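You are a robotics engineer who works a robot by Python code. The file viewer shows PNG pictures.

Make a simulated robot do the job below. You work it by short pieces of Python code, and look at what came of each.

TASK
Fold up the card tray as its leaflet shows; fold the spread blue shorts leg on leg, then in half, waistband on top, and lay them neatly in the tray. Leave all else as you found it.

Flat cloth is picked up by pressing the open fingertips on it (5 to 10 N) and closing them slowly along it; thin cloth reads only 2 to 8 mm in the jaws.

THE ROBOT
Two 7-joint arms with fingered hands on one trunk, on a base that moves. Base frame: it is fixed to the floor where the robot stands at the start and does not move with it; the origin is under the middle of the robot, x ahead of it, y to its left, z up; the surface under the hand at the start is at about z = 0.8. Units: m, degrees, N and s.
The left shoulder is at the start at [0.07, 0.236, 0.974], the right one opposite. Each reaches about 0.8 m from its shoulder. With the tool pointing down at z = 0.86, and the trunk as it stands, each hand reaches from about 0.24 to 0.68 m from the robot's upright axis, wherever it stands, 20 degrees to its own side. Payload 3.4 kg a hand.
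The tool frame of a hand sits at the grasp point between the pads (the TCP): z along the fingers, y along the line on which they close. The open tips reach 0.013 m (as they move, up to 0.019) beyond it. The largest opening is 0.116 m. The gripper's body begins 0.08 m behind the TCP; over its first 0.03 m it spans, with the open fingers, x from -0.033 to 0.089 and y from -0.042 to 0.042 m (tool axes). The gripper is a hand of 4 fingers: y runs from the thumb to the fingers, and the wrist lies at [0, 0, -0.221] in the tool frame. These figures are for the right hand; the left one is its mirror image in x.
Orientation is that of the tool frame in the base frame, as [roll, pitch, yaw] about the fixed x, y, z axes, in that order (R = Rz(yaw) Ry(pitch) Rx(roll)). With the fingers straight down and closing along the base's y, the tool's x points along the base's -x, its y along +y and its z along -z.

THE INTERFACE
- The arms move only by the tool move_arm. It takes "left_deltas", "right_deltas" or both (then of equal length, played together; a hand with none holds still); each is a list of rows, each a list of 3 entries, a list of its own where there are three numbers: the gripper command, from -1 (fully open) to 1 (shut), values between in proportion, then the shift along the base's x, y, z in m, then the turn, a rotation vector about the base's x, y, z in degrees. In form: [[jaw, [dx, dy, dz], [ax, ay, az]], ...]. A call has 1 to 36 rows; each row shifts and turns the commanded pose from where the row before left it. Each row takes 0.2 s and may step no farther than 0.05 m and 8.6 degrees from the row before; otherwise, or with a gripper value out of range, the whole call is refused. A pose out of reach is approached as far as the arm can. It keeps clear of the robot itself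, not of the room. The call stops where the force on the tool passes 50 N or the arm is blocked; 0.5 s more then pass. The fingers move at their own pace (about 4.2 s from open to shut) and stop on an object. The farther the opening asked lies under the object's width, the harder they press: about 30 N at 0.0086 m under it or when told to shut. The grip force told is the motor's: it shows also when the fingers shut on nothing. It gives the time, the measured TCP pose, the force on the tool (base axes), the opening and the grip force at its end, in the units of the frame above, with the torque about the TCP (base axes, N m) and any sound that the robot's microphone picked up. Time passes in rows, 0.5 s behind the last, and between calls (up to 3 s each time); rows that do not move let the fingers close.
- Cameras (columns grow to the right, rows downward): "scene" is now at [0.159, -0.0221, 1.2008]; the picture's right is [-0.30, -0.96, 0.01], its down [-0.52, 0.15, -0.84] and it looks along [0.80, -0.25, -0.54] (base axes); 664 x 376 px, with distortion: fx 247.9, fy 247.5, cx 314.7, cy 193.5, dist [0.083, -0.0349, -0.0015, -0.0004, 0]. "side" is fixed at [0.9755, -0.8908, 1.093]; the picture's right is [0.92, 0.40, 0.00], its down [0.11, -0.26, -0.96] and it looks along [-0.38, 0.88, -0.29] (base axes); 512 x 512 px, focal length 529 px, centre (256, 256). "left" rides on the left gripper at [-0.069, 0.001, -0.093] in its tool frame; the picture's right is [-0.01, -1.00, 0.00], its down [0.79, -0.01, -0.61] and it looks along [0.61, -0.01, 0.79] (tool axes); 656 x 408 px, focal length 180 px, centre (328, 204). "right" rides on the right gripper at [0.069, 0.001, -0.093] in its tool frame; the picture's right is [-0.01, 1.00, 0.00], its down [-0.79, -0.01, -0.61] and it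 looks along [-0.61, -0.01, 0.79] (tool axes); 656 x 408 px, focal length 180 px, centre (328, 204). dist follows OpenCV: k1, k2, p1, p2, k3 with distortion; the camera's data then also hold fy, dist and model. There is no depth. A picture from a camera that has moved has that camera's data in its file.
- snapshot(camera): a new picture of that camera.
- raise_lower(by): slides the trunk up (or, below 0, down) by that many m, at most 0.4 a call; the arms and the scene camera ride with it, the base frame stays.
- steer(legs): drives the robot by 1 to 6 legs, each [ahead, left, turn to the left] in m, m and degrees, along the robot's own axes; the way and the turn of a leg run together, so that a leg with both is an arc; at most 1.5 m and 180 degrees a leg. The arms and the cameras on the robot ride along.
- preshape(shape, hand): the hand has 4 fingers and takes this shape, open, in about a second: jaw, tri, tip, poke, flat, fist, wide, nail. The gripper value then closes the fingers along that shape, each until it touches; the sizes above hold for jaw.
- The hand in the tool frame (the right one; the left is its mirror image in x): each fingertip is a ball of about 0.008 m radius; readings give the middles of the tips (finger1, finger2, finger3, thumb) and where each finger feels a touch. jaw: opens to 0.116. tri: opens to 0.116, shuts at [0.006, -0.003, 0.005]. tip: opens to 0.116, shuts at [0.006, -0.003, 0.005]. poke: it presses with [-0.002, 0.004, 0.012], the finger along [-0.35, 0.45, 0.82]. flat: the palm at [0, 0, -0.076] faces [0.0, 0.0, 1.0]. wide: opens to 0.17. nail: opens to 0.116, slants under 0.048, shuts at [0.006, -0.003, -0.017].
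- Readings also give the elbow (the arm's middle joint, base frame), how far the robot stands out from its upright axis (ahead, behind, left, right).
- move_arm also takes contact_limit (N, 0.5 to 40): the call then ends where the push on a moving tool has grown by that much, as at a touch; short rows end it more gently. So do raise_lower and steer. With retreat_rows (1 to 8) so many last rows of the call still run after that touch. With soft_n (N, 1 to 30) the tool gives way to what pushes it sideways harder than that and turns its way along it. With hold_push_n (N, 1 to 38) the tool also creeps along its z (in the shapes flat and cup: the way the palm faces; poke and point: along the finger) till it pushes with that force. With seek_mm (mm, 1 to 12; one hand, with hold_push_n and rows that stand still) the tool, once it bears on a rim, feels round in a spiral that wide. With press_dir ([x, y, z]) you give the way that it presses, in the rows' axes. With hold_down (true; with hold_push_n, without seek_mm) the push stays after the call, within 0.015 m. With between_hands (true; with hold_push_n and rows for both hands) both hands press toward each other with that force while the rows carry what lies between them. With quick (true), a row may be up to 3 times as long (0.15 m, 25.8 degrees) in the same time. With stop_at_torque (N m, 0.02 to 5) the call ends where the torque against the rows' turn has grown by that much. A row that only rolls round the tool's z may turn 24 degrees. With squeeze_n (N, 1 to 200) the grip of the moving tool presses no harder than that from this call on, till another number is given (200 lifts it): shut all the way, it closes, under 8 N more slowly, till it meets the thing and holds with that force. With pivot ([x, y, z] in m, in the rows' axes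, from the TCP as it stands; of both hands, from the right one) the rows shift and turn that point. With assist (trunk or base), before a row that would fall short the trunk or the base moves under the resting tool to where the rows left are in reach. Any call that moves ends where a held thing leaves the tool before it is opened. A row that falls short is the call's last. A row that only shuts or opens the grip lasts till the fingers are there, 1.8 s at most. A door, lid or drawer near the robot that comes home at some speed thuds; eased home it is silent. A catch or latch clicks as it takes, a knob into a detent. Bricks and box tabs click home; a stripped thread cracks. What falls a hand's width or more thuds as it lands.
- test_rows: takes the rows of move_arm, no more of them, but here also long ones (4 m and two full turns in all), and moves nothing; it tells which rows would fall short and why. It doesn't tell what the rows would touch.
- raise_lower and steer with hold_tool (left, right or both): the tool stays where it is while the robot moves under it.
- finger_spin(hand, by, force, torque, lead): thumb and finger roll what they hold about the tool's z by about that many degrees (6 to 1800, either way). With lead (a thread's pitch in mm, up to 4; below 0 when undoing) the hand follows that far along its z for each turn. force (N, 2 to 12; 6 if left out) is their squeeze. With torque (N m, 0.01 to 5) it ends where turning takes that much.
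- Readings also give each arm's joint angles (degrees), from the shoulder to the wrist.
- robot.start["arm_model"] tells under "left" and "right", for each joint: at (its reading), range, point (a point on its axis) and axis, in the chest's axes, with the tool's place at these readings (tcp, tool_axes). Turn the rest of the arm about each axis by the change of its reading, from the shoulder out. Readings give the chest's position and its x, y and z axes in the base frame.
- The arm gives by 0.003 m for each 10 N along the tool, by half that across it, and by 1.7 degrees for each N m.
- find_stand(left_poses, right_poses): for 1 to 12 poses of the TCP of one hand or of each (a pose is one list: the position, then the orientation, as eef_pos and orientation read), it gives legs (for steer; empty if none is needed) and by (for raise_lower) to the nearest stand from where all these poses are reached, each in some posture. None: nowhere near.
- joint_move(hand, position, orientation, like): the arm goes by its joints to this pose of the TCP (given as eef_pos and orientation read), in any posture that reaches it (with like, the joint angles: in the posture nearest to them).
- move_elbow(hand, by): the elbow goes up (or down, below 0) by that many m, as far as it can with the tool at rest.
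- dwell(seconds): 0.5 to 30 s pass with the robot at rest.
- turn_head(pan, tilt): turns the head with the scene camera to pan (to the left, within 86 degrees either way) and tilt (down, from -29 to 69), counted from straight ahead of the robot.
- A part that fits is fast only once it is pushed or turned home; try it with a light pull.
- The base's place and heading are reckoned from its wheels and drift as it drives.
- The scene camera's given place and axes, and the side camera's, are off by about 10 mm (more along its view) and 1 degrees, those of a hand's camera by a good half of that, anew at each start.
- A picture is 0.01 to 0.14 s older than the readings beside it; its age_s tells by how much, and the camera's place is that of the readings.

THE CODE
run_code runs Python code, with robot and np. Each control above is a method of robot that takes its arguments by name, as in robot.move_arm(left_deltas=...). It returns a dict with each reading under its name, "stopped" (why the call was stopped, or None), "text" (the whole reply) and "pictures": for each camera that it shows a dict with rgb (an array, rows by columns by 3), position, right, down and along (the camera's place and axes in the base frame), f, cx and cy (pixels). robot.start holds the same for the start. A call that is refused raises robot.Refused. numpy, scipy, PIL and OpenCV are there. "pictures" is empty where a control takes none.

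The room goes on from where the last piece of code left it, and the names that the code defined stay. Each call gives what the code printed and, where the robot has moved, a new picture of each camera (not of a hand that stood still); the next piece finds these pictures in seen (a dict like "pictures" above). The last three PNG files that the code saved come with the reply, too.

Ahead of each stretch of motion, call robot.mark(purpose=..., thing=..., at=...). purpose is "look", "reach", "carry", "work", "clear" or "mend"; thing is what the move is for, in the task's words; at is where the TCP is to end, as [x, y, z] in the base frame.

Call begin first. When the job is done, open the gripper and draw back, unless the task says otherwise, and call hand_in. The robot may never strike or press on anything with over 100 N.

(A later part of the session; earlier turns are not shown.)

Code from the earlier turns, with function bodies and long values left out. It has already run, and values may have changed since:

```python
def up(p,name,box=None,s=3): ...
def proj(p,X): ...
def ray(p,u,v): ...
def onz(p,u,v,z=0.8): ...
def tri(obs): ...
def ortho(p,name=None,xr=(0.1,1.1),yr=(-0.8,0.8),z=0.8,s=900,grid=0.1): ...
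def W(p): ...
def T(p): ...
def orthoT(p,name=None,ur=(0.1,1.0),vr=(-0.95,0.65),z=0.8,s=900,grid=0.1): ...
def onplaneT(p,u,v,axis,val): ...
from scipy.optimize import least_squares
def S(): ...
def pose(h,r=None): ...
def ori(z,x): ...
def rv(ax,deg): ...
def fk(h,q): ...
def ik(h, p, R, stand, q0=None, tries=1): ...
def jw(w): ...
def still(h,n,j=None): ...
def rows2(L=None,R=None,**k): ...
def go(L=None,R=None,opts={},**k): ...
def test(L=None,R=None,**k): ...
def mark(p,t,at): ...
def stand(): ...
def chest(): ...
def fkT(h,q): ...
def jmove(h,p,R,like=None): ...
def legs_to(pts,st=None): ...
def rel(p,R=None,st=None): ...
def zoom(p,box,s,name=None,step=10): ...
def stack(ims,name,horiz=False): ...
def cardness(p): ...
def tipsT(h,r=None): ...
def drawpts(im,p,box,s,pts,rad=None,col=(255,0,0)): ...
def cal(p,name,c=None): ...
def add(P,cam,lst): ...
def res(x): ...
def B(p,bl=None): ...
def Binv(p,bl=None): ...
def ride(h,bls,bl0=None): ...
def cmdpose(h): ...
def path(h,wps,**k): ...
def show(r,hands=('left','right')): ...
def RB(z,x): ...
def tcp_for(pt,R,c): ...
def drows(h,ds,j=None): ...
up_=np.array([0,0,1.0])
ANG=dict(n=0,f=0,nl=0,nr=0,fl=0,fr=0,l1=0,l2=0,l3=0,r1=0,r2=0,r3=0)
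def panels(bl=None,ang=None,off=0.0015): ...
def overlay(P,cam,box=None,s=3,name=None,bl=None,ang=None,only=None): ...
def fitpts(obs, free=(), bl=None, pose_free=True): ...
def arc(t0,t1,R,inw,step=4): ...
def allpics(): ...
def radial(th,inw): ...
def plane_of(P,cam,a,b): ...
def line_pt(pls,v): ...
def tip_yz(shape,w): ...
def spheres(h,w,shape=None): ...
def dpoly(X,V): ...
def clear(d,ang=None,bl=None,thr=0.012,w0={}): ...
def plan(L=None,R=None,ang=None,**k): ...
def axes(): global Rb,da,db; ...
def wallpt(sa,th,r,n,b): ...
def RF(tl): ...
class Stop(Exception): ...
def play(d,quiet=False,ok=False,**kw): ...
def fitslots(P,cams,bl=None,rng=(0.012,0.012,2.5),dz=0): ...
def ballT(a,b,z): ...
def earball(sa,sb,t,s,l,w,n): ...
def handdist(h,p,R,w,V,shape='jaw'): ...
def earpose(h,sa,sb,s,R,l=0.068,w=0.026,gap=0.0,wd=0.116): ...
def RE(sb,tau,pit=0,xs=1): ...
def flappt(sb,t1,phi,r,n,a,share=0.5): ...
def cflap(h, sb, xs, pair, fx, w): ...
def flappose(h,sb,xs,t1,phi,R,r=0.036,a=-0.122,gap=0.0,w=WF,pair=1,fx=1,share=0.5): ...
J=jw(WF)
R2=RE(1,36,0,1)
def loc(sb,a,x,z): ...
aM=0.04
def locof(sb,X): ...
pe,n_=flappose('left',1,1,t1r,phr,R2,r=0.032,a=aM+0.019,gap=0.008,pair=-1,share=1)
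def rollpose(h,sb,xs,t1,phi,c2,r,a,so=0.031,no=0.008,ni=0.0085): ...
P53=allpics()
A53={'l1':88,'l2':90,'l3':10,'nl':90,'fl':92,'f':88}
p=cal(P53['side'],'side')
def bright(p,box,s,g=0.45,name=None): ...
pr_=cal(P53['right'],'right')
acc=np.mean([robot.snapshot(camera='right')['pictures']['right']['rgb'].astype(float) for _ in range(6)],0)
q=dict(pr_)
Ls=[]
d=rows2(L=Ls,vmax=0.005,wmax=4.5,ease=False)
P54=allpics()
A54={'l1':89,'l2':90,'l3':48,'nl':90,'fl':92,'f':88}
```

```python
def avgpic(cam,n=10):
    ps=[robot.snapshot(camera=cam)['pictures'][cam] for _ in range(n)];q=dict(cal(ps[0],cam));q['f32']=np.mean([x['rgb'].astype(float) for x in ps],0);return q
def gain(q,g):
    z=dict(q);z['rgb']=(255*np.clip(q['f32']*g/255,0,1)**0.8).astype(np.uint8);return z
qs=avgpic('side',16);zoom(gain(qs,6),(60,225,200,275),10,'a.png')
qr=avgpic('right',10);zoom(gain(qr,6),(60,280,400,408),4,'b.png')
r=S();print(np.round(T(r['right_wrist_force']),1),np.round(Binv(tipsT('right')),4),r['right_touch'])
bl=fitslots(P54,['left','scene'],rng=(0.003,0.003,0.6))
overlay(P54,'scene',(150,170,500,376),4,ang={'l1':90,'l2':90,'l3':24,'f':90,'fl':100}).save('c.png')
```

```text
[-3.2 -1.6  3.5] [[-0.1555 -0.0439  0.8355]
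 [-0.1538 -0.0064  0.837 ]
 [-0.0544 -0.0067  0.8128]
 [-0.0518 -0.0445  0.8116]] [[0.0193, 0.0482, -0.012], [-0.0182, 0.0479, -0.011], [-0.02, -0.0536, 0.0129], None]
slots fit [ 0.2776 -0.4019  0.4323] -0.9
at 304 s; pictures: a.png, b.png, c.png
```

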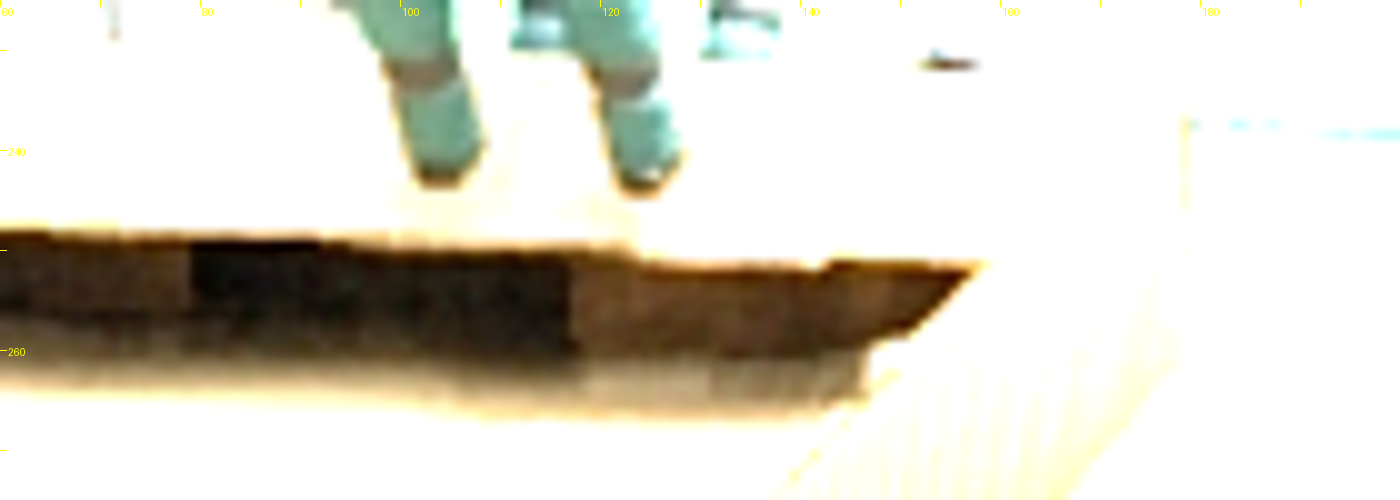

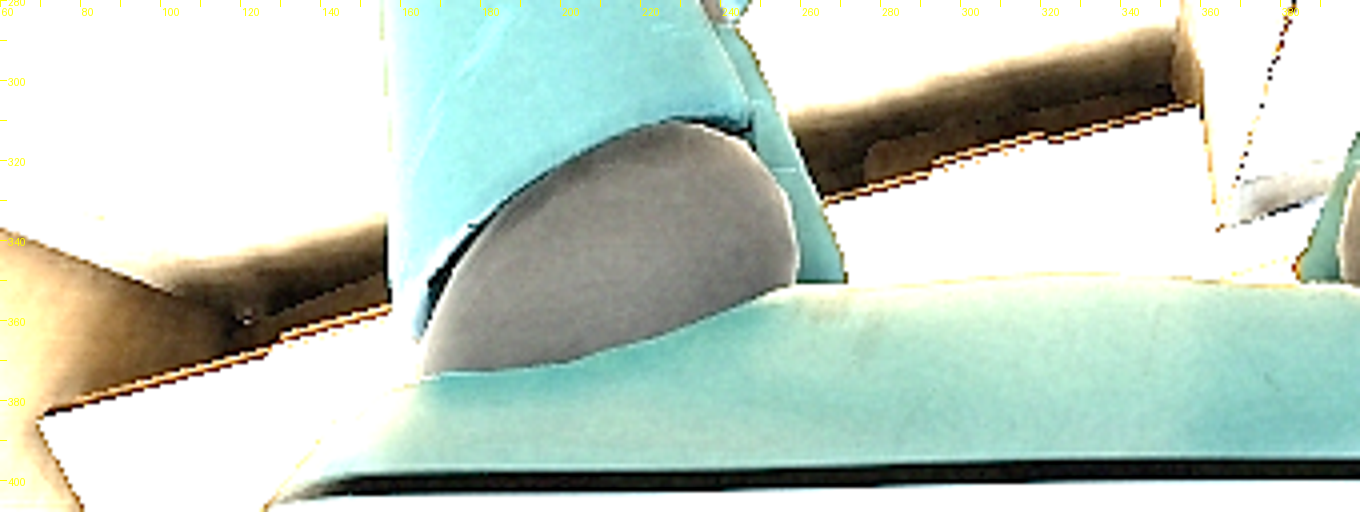

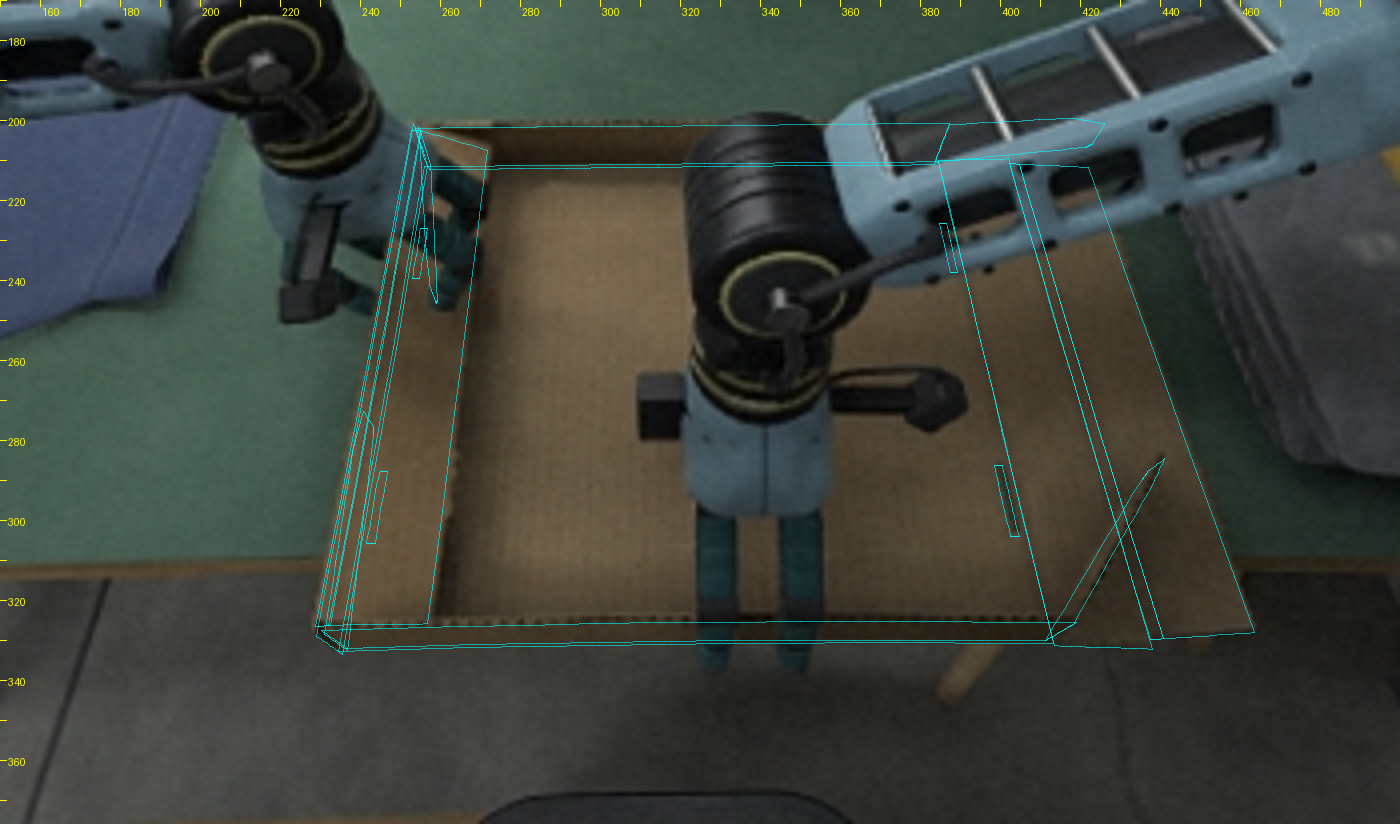

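```python
ANG.update({'l1':88,'l2':90,'l3':12,'nl':90,'fl':100,'f':88,'n':88})
p_,R_,w_,tau=rollpose('left',1,1,87,103,92,0.034,aM,so=0.027,no=0.0095);print(np.round(Binv(p_),4),w_,tau)
Le=[(p_,R_,jw(0.041))]
d=rows2(L=Le,vmax=0.005,wmax=4);n=len(d['left_deltas'])
d['right_deltas']=drows('right',[-up_*0.0012]*3+[np.zeros(3)]*(n-3))
mark('mend','card tray: far left ear wedged under the inner wall',p_)
r=play(d)
print([locof(1,x) for x in tipsT('left')])
qs=avgpic('side',12);zoom(gain(qs,5),(40,225,200,275),9,'a.png')
qr=avgpic('right',6);zoom(gain(qr,5),(60,280,400,408),4,'b.png')
```

```text
[0.04   0.1659 0.8445] 0.04053373316852461 25.755246888366738
t 306.3 stopped: None
  left p [ 0.3139 -0.2374  0.8451] B [0.0397 0.1654] z [ 0.   -0.43 -0.9 ] x [1. 0. 0.] F [-0.1 -2.1  3.8] w 0.0428 g 0.1 q [82, 60, -105, 112, -84, 52, 135] el [0.12 0.07 1.14]
  right p [ 0.173  -0.4287  0.8279] B [-0.1015 -0.0258] z [-0.22 -0.   -0.98] x [-0. -1.  0.] F [-3.9  0.5 11.7] w 0.0853 g 3.4 q [90, 23, -116, 118, -89, 66, 92] el [ 0.23 -0.71  1.16]
   left_touch : [[-0.0185, 0.0284, 0.0098], [0.0196, 0.0281, 0.0116], None, None]
   right_touch : [[0.0189, 0.0445, -0.0118], [-0.0194, 0.0441, -0.0112], None, [0.0172, -0.0537, 0.0132]]
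[array([0.0209, 0.0431, 0.0518]), array([0.059 , 0.043 , 0.0514]), array([ 0.0581, -0.0115,  0.0256]), array([ 0.0209, -0.0112,  0.0266])]
at 307 s; pictures: scene, left, side, a.png, b.png
```

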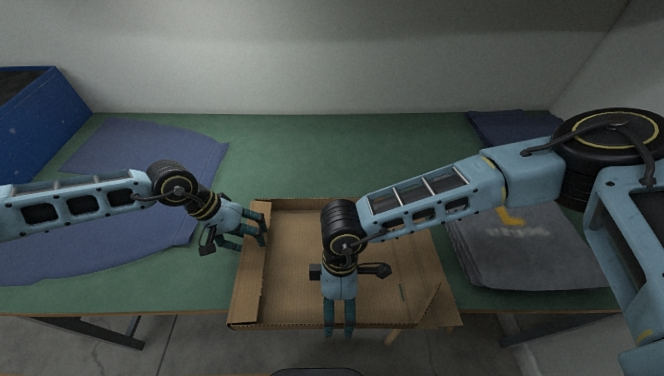

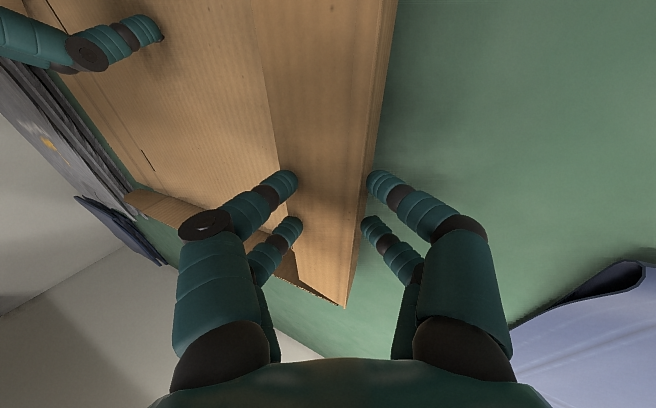

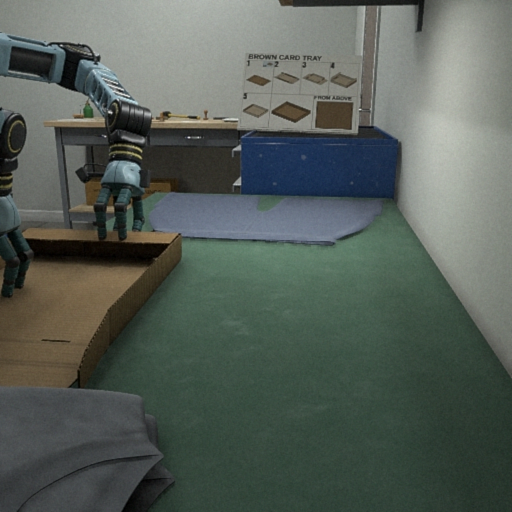

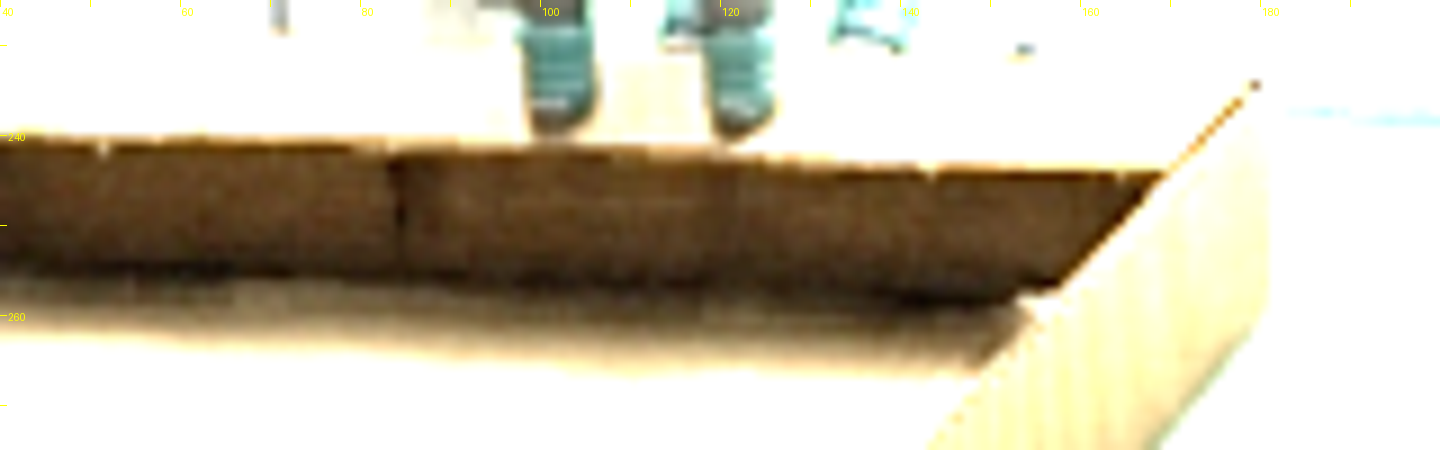

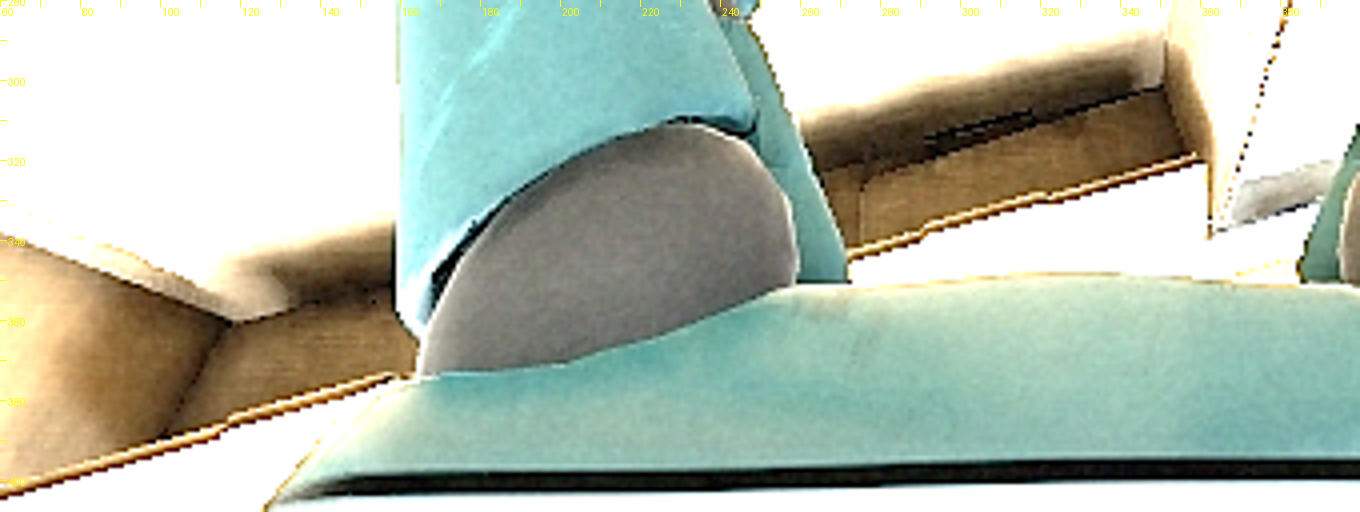

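```python
P55=allpics()
bl=fitslots(P55,['left','right','scene'],rng=(0.004,0.004,0.8))
A55={'l1':84,'l2':92,'l3':14,'nl':88,'fl':88,'f':86,'n':89}
overlay(P55,'left',(100,0,440,340),4,bl=bl,ang=A55).save('a.png')
overlay(P55,'right',(60,200,480,408),3,bl=bl,ang=A55).save('b.png')
overlay(P55,'scene',(150,170,500,376),4,bl=bl,ang=A55).save('c.png')
```

```text
slots fit [ 0.28   -0.4023  0.9219] -1.0
at 307 s; pictures: a.png, b.png, c.png
```

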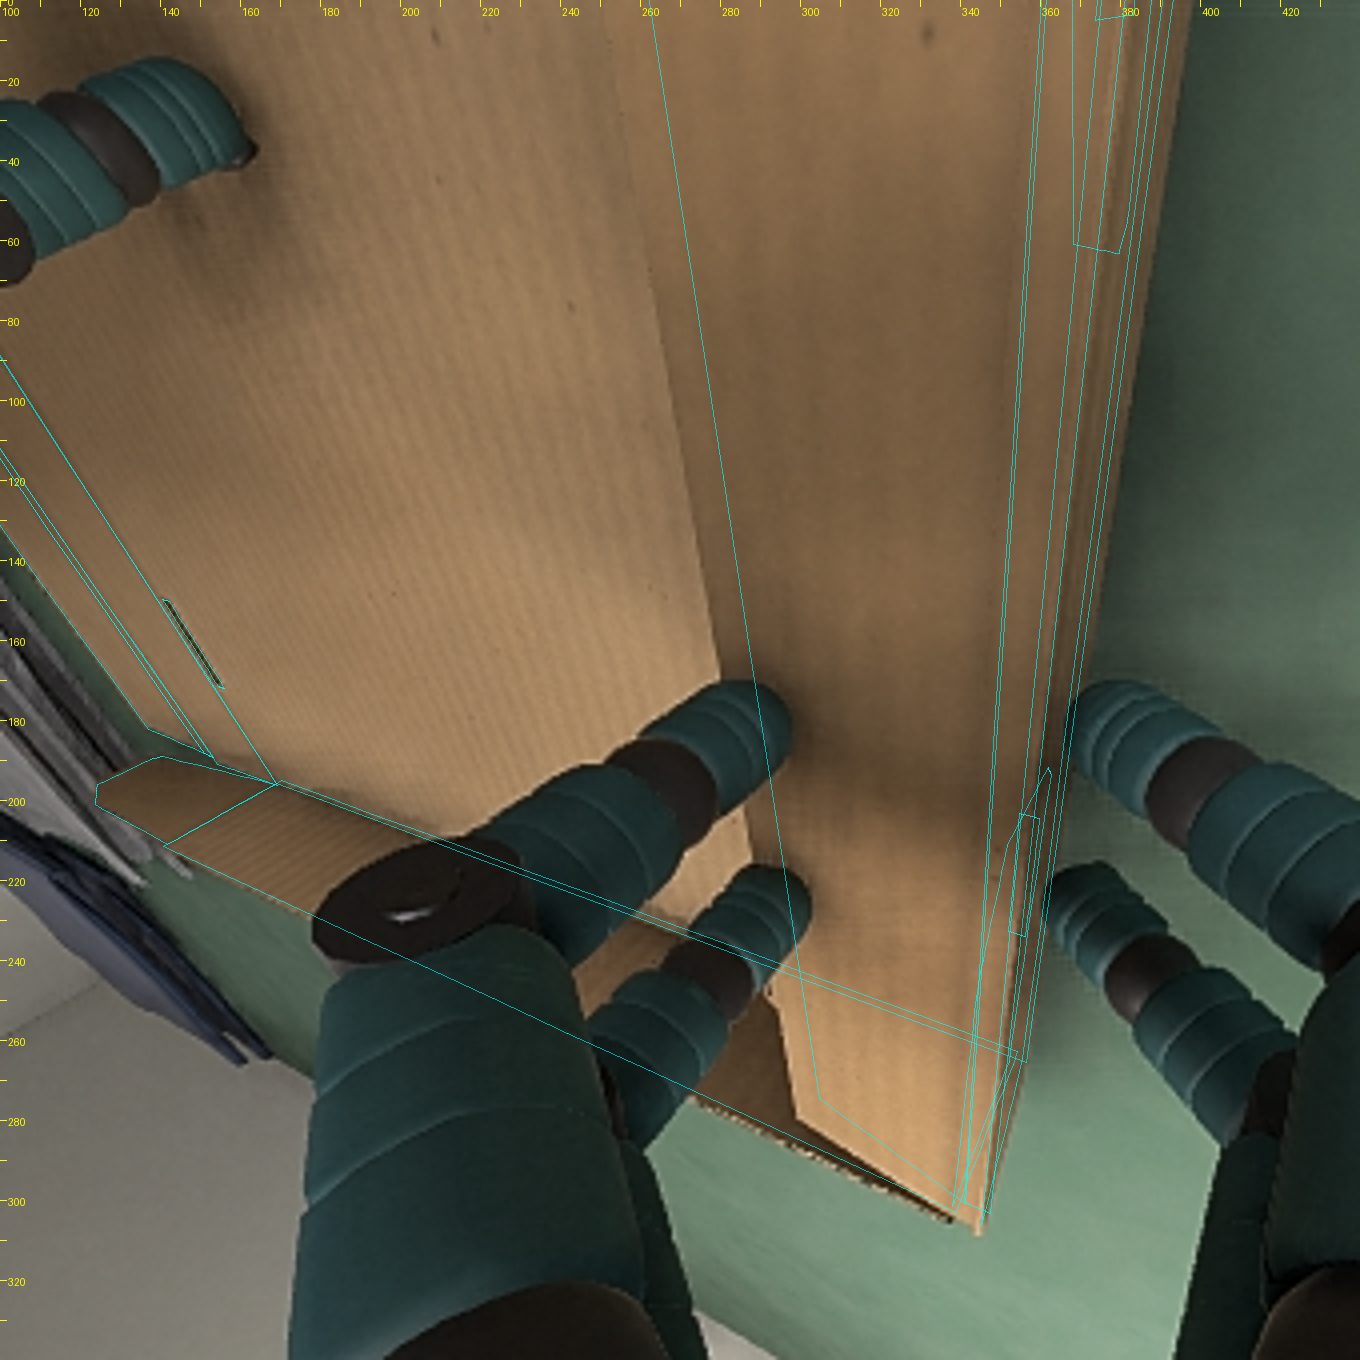

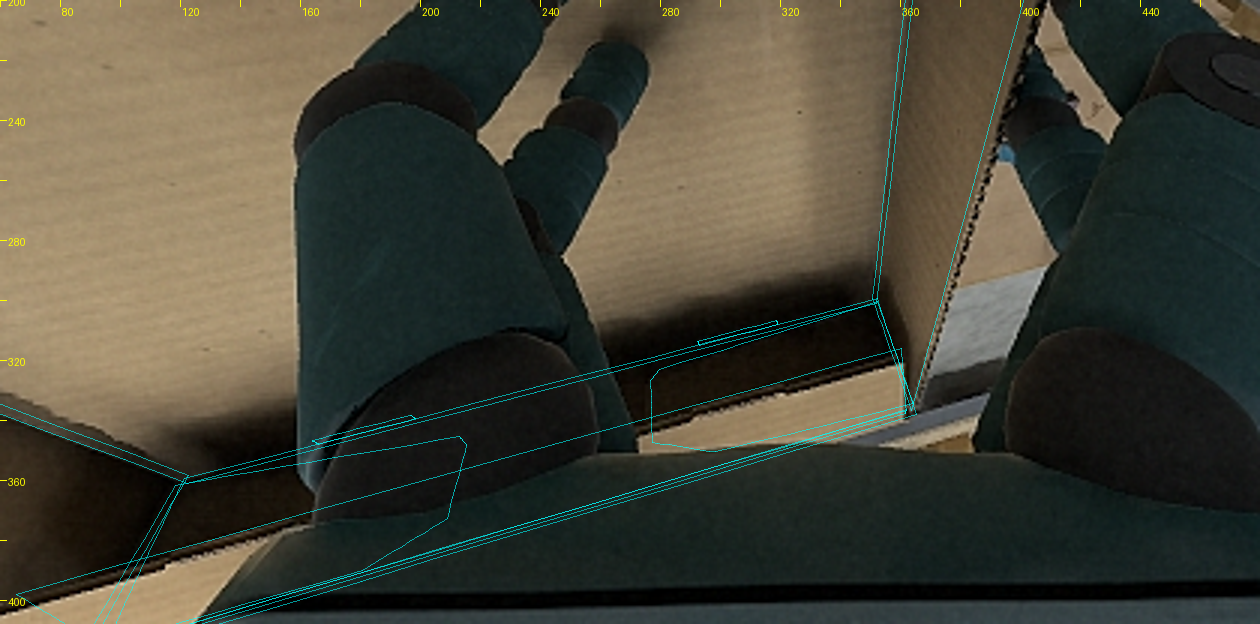

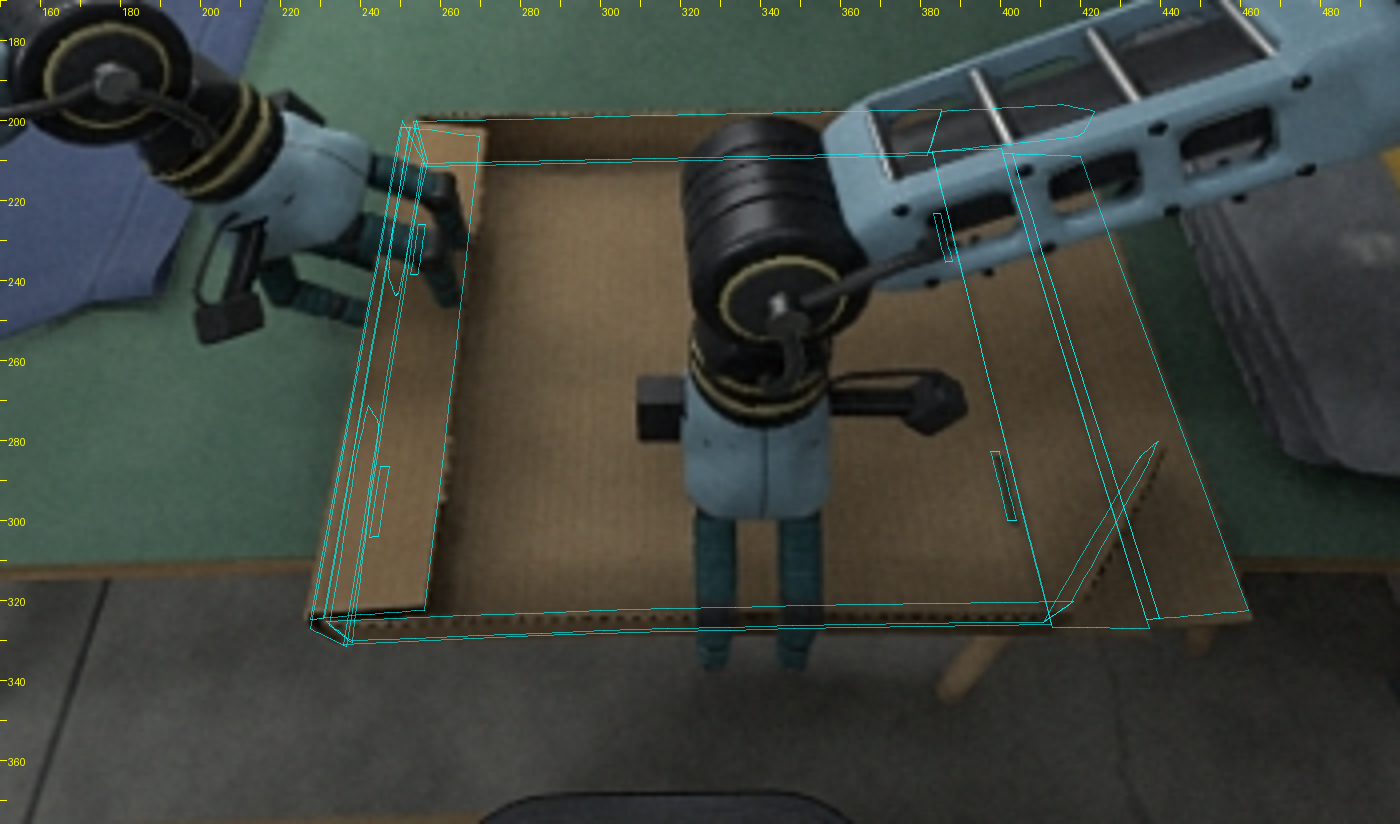

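```python
BL=np.array([0.2785,-0.4022,0.45]);axes();aM=float(Binv(pose('left')[0])[0])
Ls=[]
for t1,ph_,c2,so in ((85,114,93,0.0265),(85,124,93,0.0265),(85,134,94,0.026),(86,144,94,0.026),(87,154,93,0.0255)):
    p_,R_,w_,tau=rollpose('left',1,1,t1,ph_,c2,0.035,aM,so=so,no=0.0085);print(t1,ph_,np.round(Binv(p_),4),round(w_,4),round(tau,1));Ls.append((p_,R_,jw(w_)))
d=rows2(L=Ls,vmax=0.004,wmax=3.5,ease=False);n=len(d['left_deltas']);print([round((1-x[0])*0.058,4) for x in d['left_deltas']])
d['right_deltas']=drows('right',[-up_*0.001]*3+[np.zeros(3)]*(n-3))
mark('work','card tray: left inner wall',Ls[-1][0])
r=play(d,squeeze_n=20)
P56=allpics()
A56={'l1':87,'l2':92,'l3':55,'nl':90,'fl':90,'f':88}
print([locof(1,x) for x in tipsT('left')])
overlay(P56,'left',(160,80,500,380),4,ang=A56).save('a.png')
bright(cal(P56['right'],'right'),(60,200,480,408),3,name='b.png')
bright(cal(P56['side'],'side'),(0,180,220,290),6,name='c.png')
```

```text
85 114 [0.0367 0.1659 0.8414] 0.0378 21.2
85 124 [0.0367 0.166  0.8384] 0.0348 15.0
85 134 [0.0367 0.1667 0.8353] 0.0316 9.2
86 144 [0.0367 0.1672 0.8324] 0.0279 1.6
87 154 [0.0367 0.1683 0.8297] 0.0239 -5.3
[0.0378, 0.0348, 0.0348, 0.0316, 0.0279, 0.0279, 0.0239, 0.0239, 0.0239]
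   (resumed after: stopped in row 9 (left hand): the held thing left the tool; the commanded pose is now the measured one )
   (resumed after: stopped in row 1 (left hand): the held thing left the tool; the commanded pose is now the measured one )
   (resumed after: stopped in row 1 (left hand): the held thing left the tool; the commanded pose is now the measured one )
t 314.5 stopped: stopped in row 1 (left hand): the held thing left the tool; the commanded pose is now the measured one
  left p [ 0.3154 -0.2346  0.8321] B [0.0382 0.1673] z [-0.    0.09 -1.  ] x [1.   0.01 0.  ] F [ 1.  -0.2  3.4] w 0.034 g 5.4 q [90, 39, -112, 108, -100, 74, 162] el [0.19 0.   1.16]
  right p [ 0.1755 -0.4273  0.8267] B [-0.1032 -0.0243] z [-0.2   0.   -0.98] x [ 0.01 -1.   -0.  ] F [-0.1  0.8  1.7] w 0.0847 g 0.0 q [90, 23, -116, 119, -91, 66, 93] el [ 0.23 -0.71  1.16]
   left_touch : [[-0.0185, 0.0178, 0.0083], [0.0185, 0.0162, 0.0075], [0.019, -0.0165, 0.0035], [-0.0178, -0.0162, 0.0037]]
   right_touch : [[0.0174, 0.0446, -0.0144], [-0.0192, 0.0442, -0.0146], [-0.0168, -0.058, 0.0127], None]
Traceback (most recent call last):
  File "code115", line 8, in <module>
    r=play(d,squeeze_n=20)
  File "code78", line 22, in play
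    if r['stopped'] and not ok and not('contact_limit' in kw and 'as was asked' in r['stopped']): raise Stop(r['stopped'])
                                                                                                  ^^^^^^^^^^^^^^^^^^^^^^^^
Stop: stopped in row 1 (left hand): the held thing left the tool; the commanded pose is now the measured one
at 314 s; pictures: scene, right, left, side
```

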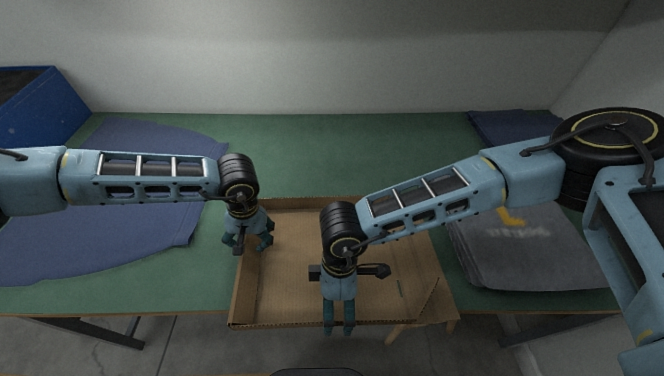

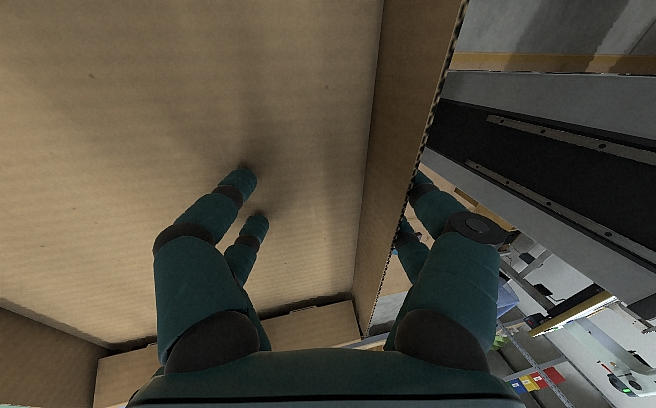

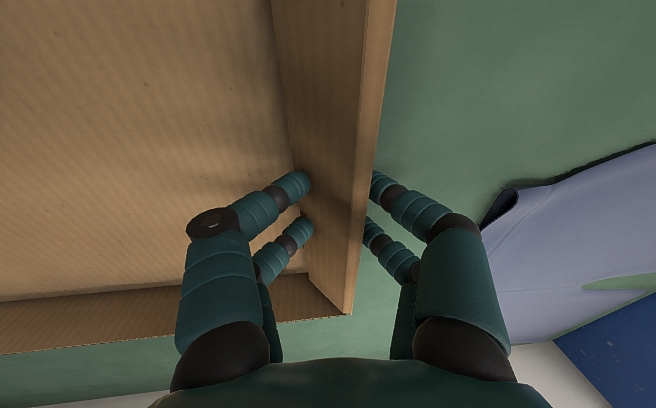

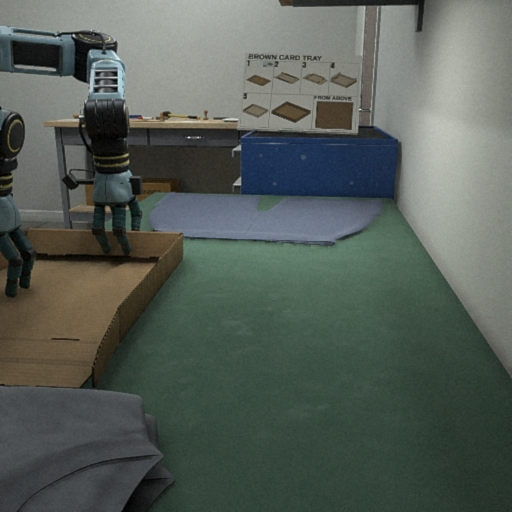

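```python
r=S();print(r['text'])
P56=allpics()
bl=fitslots(P56,['left','right','scene'],rng=(0.012,0.008,2.5))
A56={'l1':80,'l2':92,'l3':55,'nl':90,'fl':90,'f':86,'n':86}
overlay(P56,'left',None,2,bl=bl,ang=A56).save('a.png')
overlay(P56,'right',None,2,bl=bl,ang=A56).save('b.png')
overlay(P56,'scene',(150,170,500,376),4,bl=bl,ang=A56).save('c.png')
```

```text
time: 314.5
left_eef_pos: [0.3702, -0.1321, 0.8321]
left_orientation: [-175.0, 0.0, 17.5]
left_wrist_force: [1.0, 0.1, 3.4]
left_wrist_torque: [-0.14, -0.05, 0.07]
left_grip_width: 0.034
left_grasp_force: 5.4
left_shape: jaw
left_fingertips: [[-0.0188, 0.0209, 0.0036], [0.0194, 0.0215, 0.0015], [0.0191, -0.0235, 0.0028], [-0.0189, -0.023, 0.0034]]
left_touch: [[-0.0185, 0.0178, 0.0083], [0.0185, 0.0162, 0.0075], [0.019, -0.0165, 0.0035], [-0.0178, -0.0162, 0.0037]]
left_joint angles: [89.5, 39.2, -111.9, 108.5, -99.6, 73.8, 161.5]
left_elbow: [0.183, 0.058, 1.162]
right_eef_pos: [0.2928, -0.3573, 0.8267]
right_orientation: [168.7, 0.2, -72.5]
right_wrist_force: [-0.3, 0.7, 1.7]
right_wrist_torque: [-0.15, 0.11, 0.04]
right_grip_width: 0.0847
right_grasp_force: 0.0
right_shape: nail
right_fingertips: [[0.0186, 0.0507, 0.0051], [-0.0191, 0.0508, 0.0049], [-0.0189, -0.051, 0.0046], [0.0194, -0.0502, 0.0045]]
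right_touch: [[0.0174, 0.0446, -0.0144], [-0.0192, 0.0442, -0.0146], [-0.0168, -0.058, 0.0127], -]
right_joint angles: [90.4, 23.3, -116.0, 118.8, -90.7, 66.1, 93.1]
right_elbow: [0.426, -0.6081, 1.164]
left joints allow a turn about the tool's z of: [330.0, -10.0]
right joints allow a turn about the tool's z of: [80.0, -260.0]
trunk travel left (down, up): [-0.681, 0.259]
robot x, y, heading: [0.0124, -0.4, 17.3]
stands out: [0.47, 0.26, 0.46, 0.39]
chest position: [0.0164, -0.4006, 1.1784]
chest axes: [[0.9544, 0.2985, -0.0023], [-0.2985, 0.9544, -0.0002], [0.0022, 0.0009, 1.0]]
head pan, tilt: [0.0, 51.9]
stopped in row 1 (left hand): the held thing left the tool; the commanded pose is now the measured one
slots fit [ 0.2946 -0.407  -2.1877] -0.71
at 314 s; pictures: a.png, b.png, c.png
```

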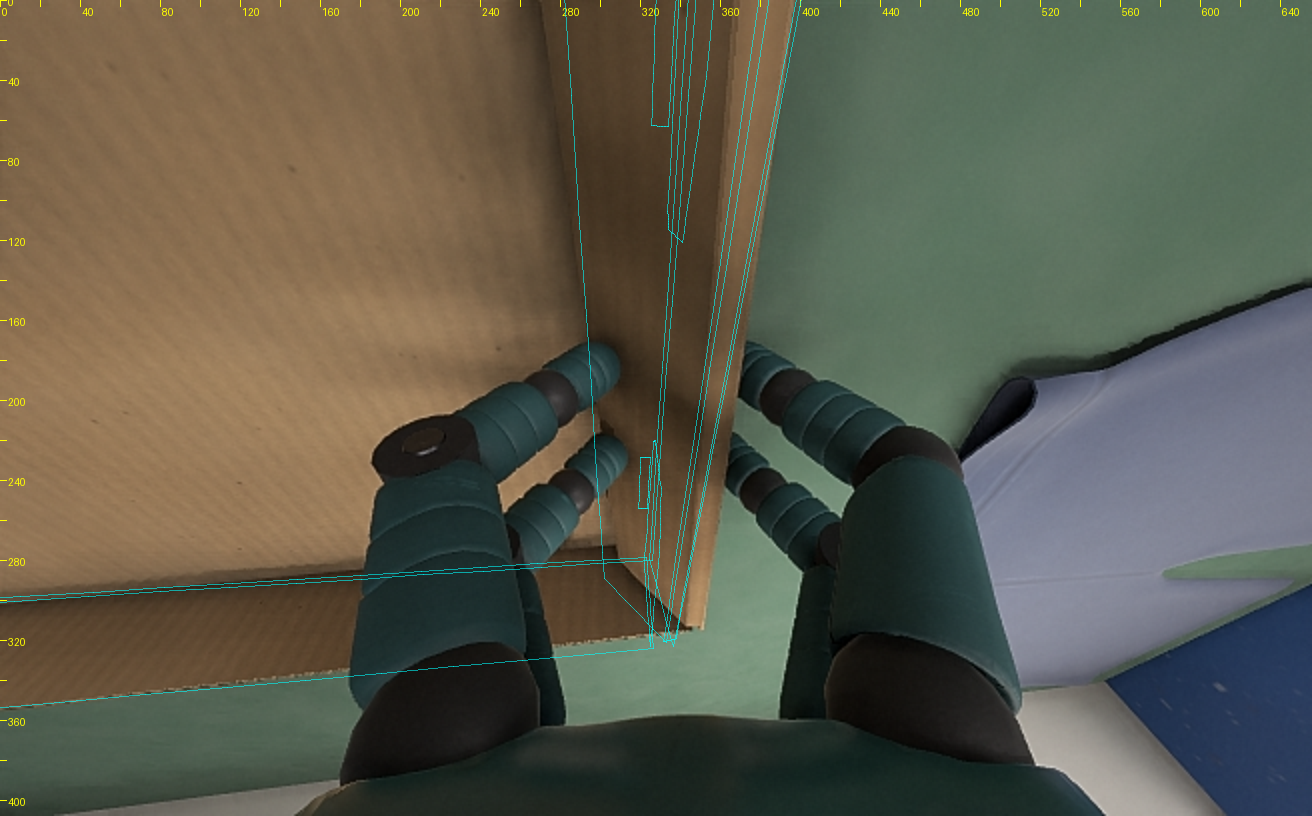

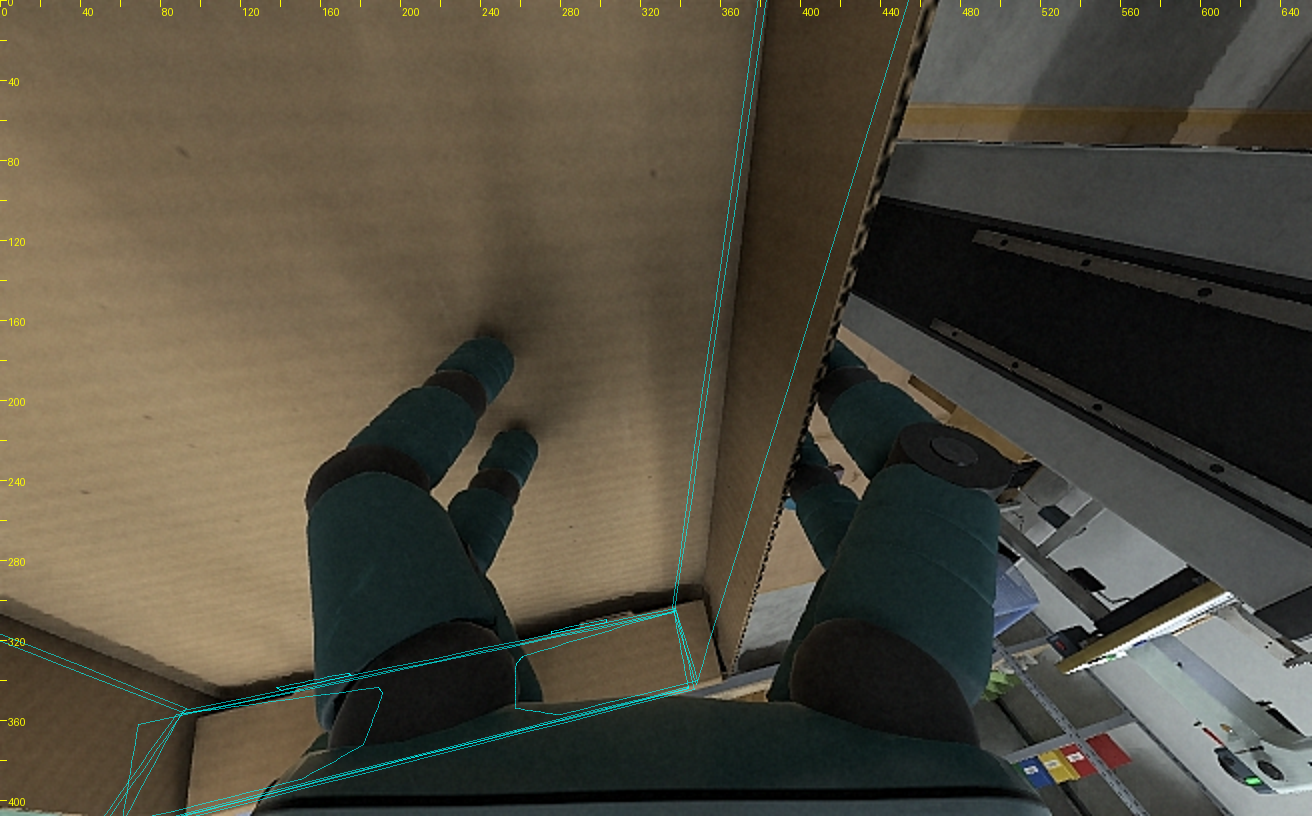

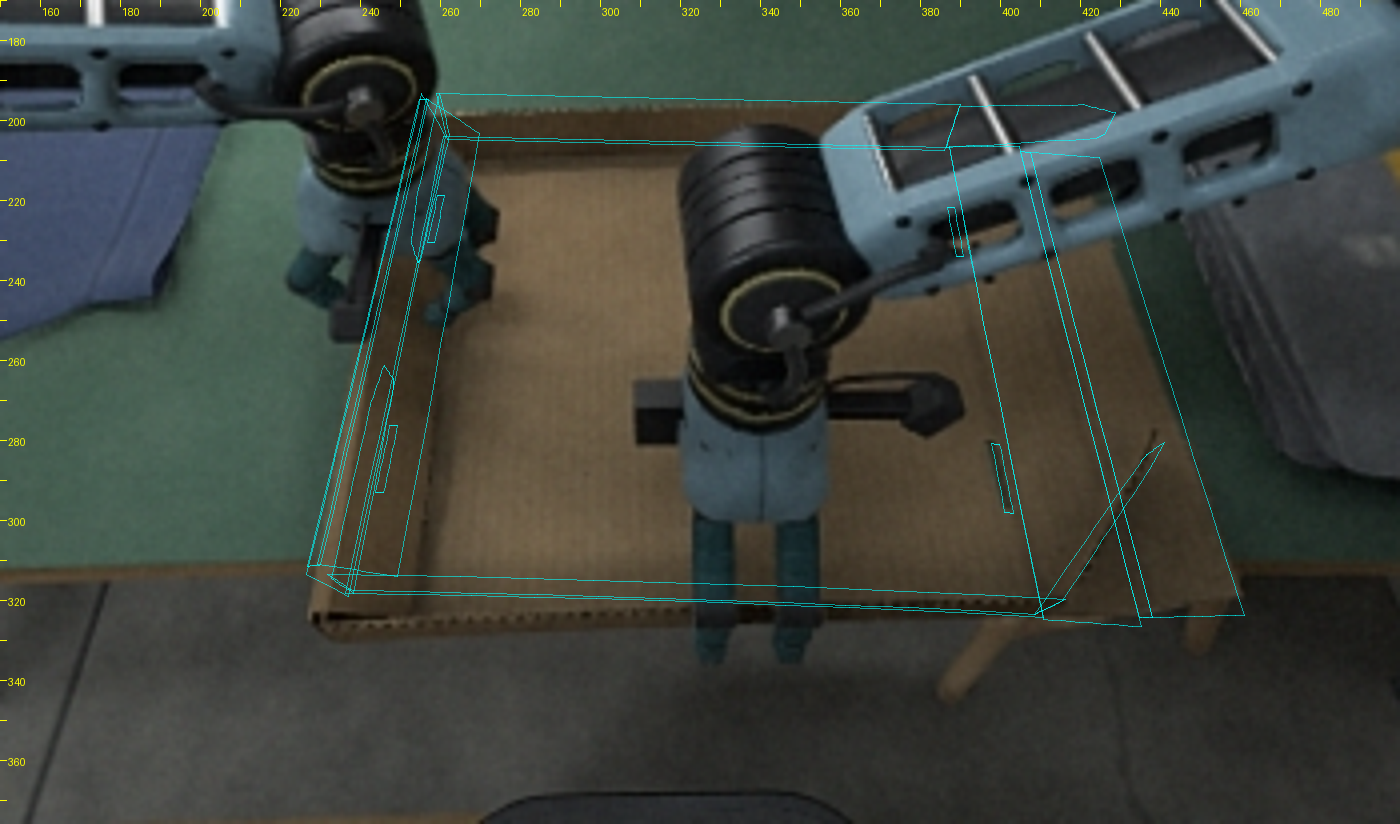

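```python
def fit2(obs,free=(),bl=None,pose_free=True,ang=None):
    bl=np.array(BL if bl is None else bl,float);n=3 if pose_free else 0;A0=dict(ANG);A0.update(ang or {})
    def un(x): g=dict(A0);g.update(dict(zip(free,x[n:])));return (x[:3] if n else bl),g
    def f(x):
        b,g=un(x);QQ={o:panels(b,g,o*0.0015) for o in(-1,0,1)};o=[]
        for P,cam,k,i,u,v,of in obs:
            p=cal(P[cam],cam);Q=QQ[of]
            if isinstance(i,tuple) and i[2] is None:
                rr=T(ray(p,u,v));c=T(p['position']);nn=np.cross(Q[k][i[0]]-c,Q[k][i[1]]-c);o.append(nn@rr/np.linalg.norm(nn)*p['f'])
            else:
                X=Q[k].mean(0) if i=='c' else Q[k][i]
                o+=list(proj(p,W(X))-[u,v])
        o+=list((x[n:]-[A0[k] for k in free])*0.05)
        return np.array(o)
    s=least_squares(f,np.r_[bl[:n],[A0[k] for k in free]],x_scale=np.r_[[.01,.01,1][:n],np.ones(len(free))*5]);b,g=un(s.x)
    print('fit',np.round(b,4),{k:round(float(g[k]),1) for k in free},'res',np.round(s.fun[:len(s.fun)-len(free)],1));return b,g
obs=[(P56,'scene','r3',3,459,318,1),(P56,'scene','slot-1-1','c',399,288,1),(P56,'scene','base',3,233.5,329.5,-1),
 (P56,'left','f',(2,3,None),100,345.5,1),(P56,'left','f',(2,3,None),290,319.5,1),(P56,'left','f',(0,1,None),60,296,1),(P56,'left','f',(0,1,None),270,277,1),
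 (P56,'left','l3',2,309,280,-1),(P56,'left','l3',(2,3,None),271,4,-1),(P56,'left','l1',(2,3,None),398,4,-1),(P56,'left','l1',2,352,314,-1),(P56,'left','l3',(0,1,None),369,4,-1),
 (P56,'right','n',(0,1,None),383,10,1),(P56,'right','n',(0,1,None),355,270,1),(P56,'right','n',(2,3,None),459,10,1),(P56,'right','n',(2,3,None),377,300,1),
 (P56,'right','l3',3,351,300,-1),(P56,'right','l3',2,97,358,-1)]
b,g=fit2(obs,free=('l1','l2','l3','n','f'),ang=A56)
overlay(P56,'left',(200,0,440,340),4,bl=b,ang=g).save('a.png')
overlay(P56,'right',(60,200,480,408),3,bl=b,ang=g).save('b.png')
overlay(P56,'scene',(150,170,500,376),4,bl=b,ang=g).save('c.png')
BL=np.array(b);axes();ANG.update(g)
print([locof(1,x) for x in tipsT('left')]);print(np.round(Binv(tipsT('right')),4))
```

```text
fit [ 0.2854 -0.3971  1.4146] {'l1': 90.3, 'l2': 102.3, 'l3': 35.4, 'n': 84.9, 'f': 81.9} res [ 0.   1.3 -0.8  0.7  0.8  0.6 -1.3  1.2  1.   2.5  0.  -0.7 -0.1 -0.6
 -0.1 -0.6 -1.  -1.4 -1.9 -0.7  1.4 -0.  -0.1  0.4  1.6]
[array([0.0149, 0.0364, 0.0247]), array([0.053 , 0.0378, 0.0267]), array([ 0.0535, -0.0071,  0.0294]), array([ 0.0154, -0.0073,  0.0287])]
[[-0.1616 -0.0453  0.8316]
 [-0.1611 -0.0076  0.8319]
 [-0.0612 -0.0093  0.8123]
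 [-0.0626 -0.0476  0.8124]]
at 314 s; pictures: a.png, b.png, c.png
```

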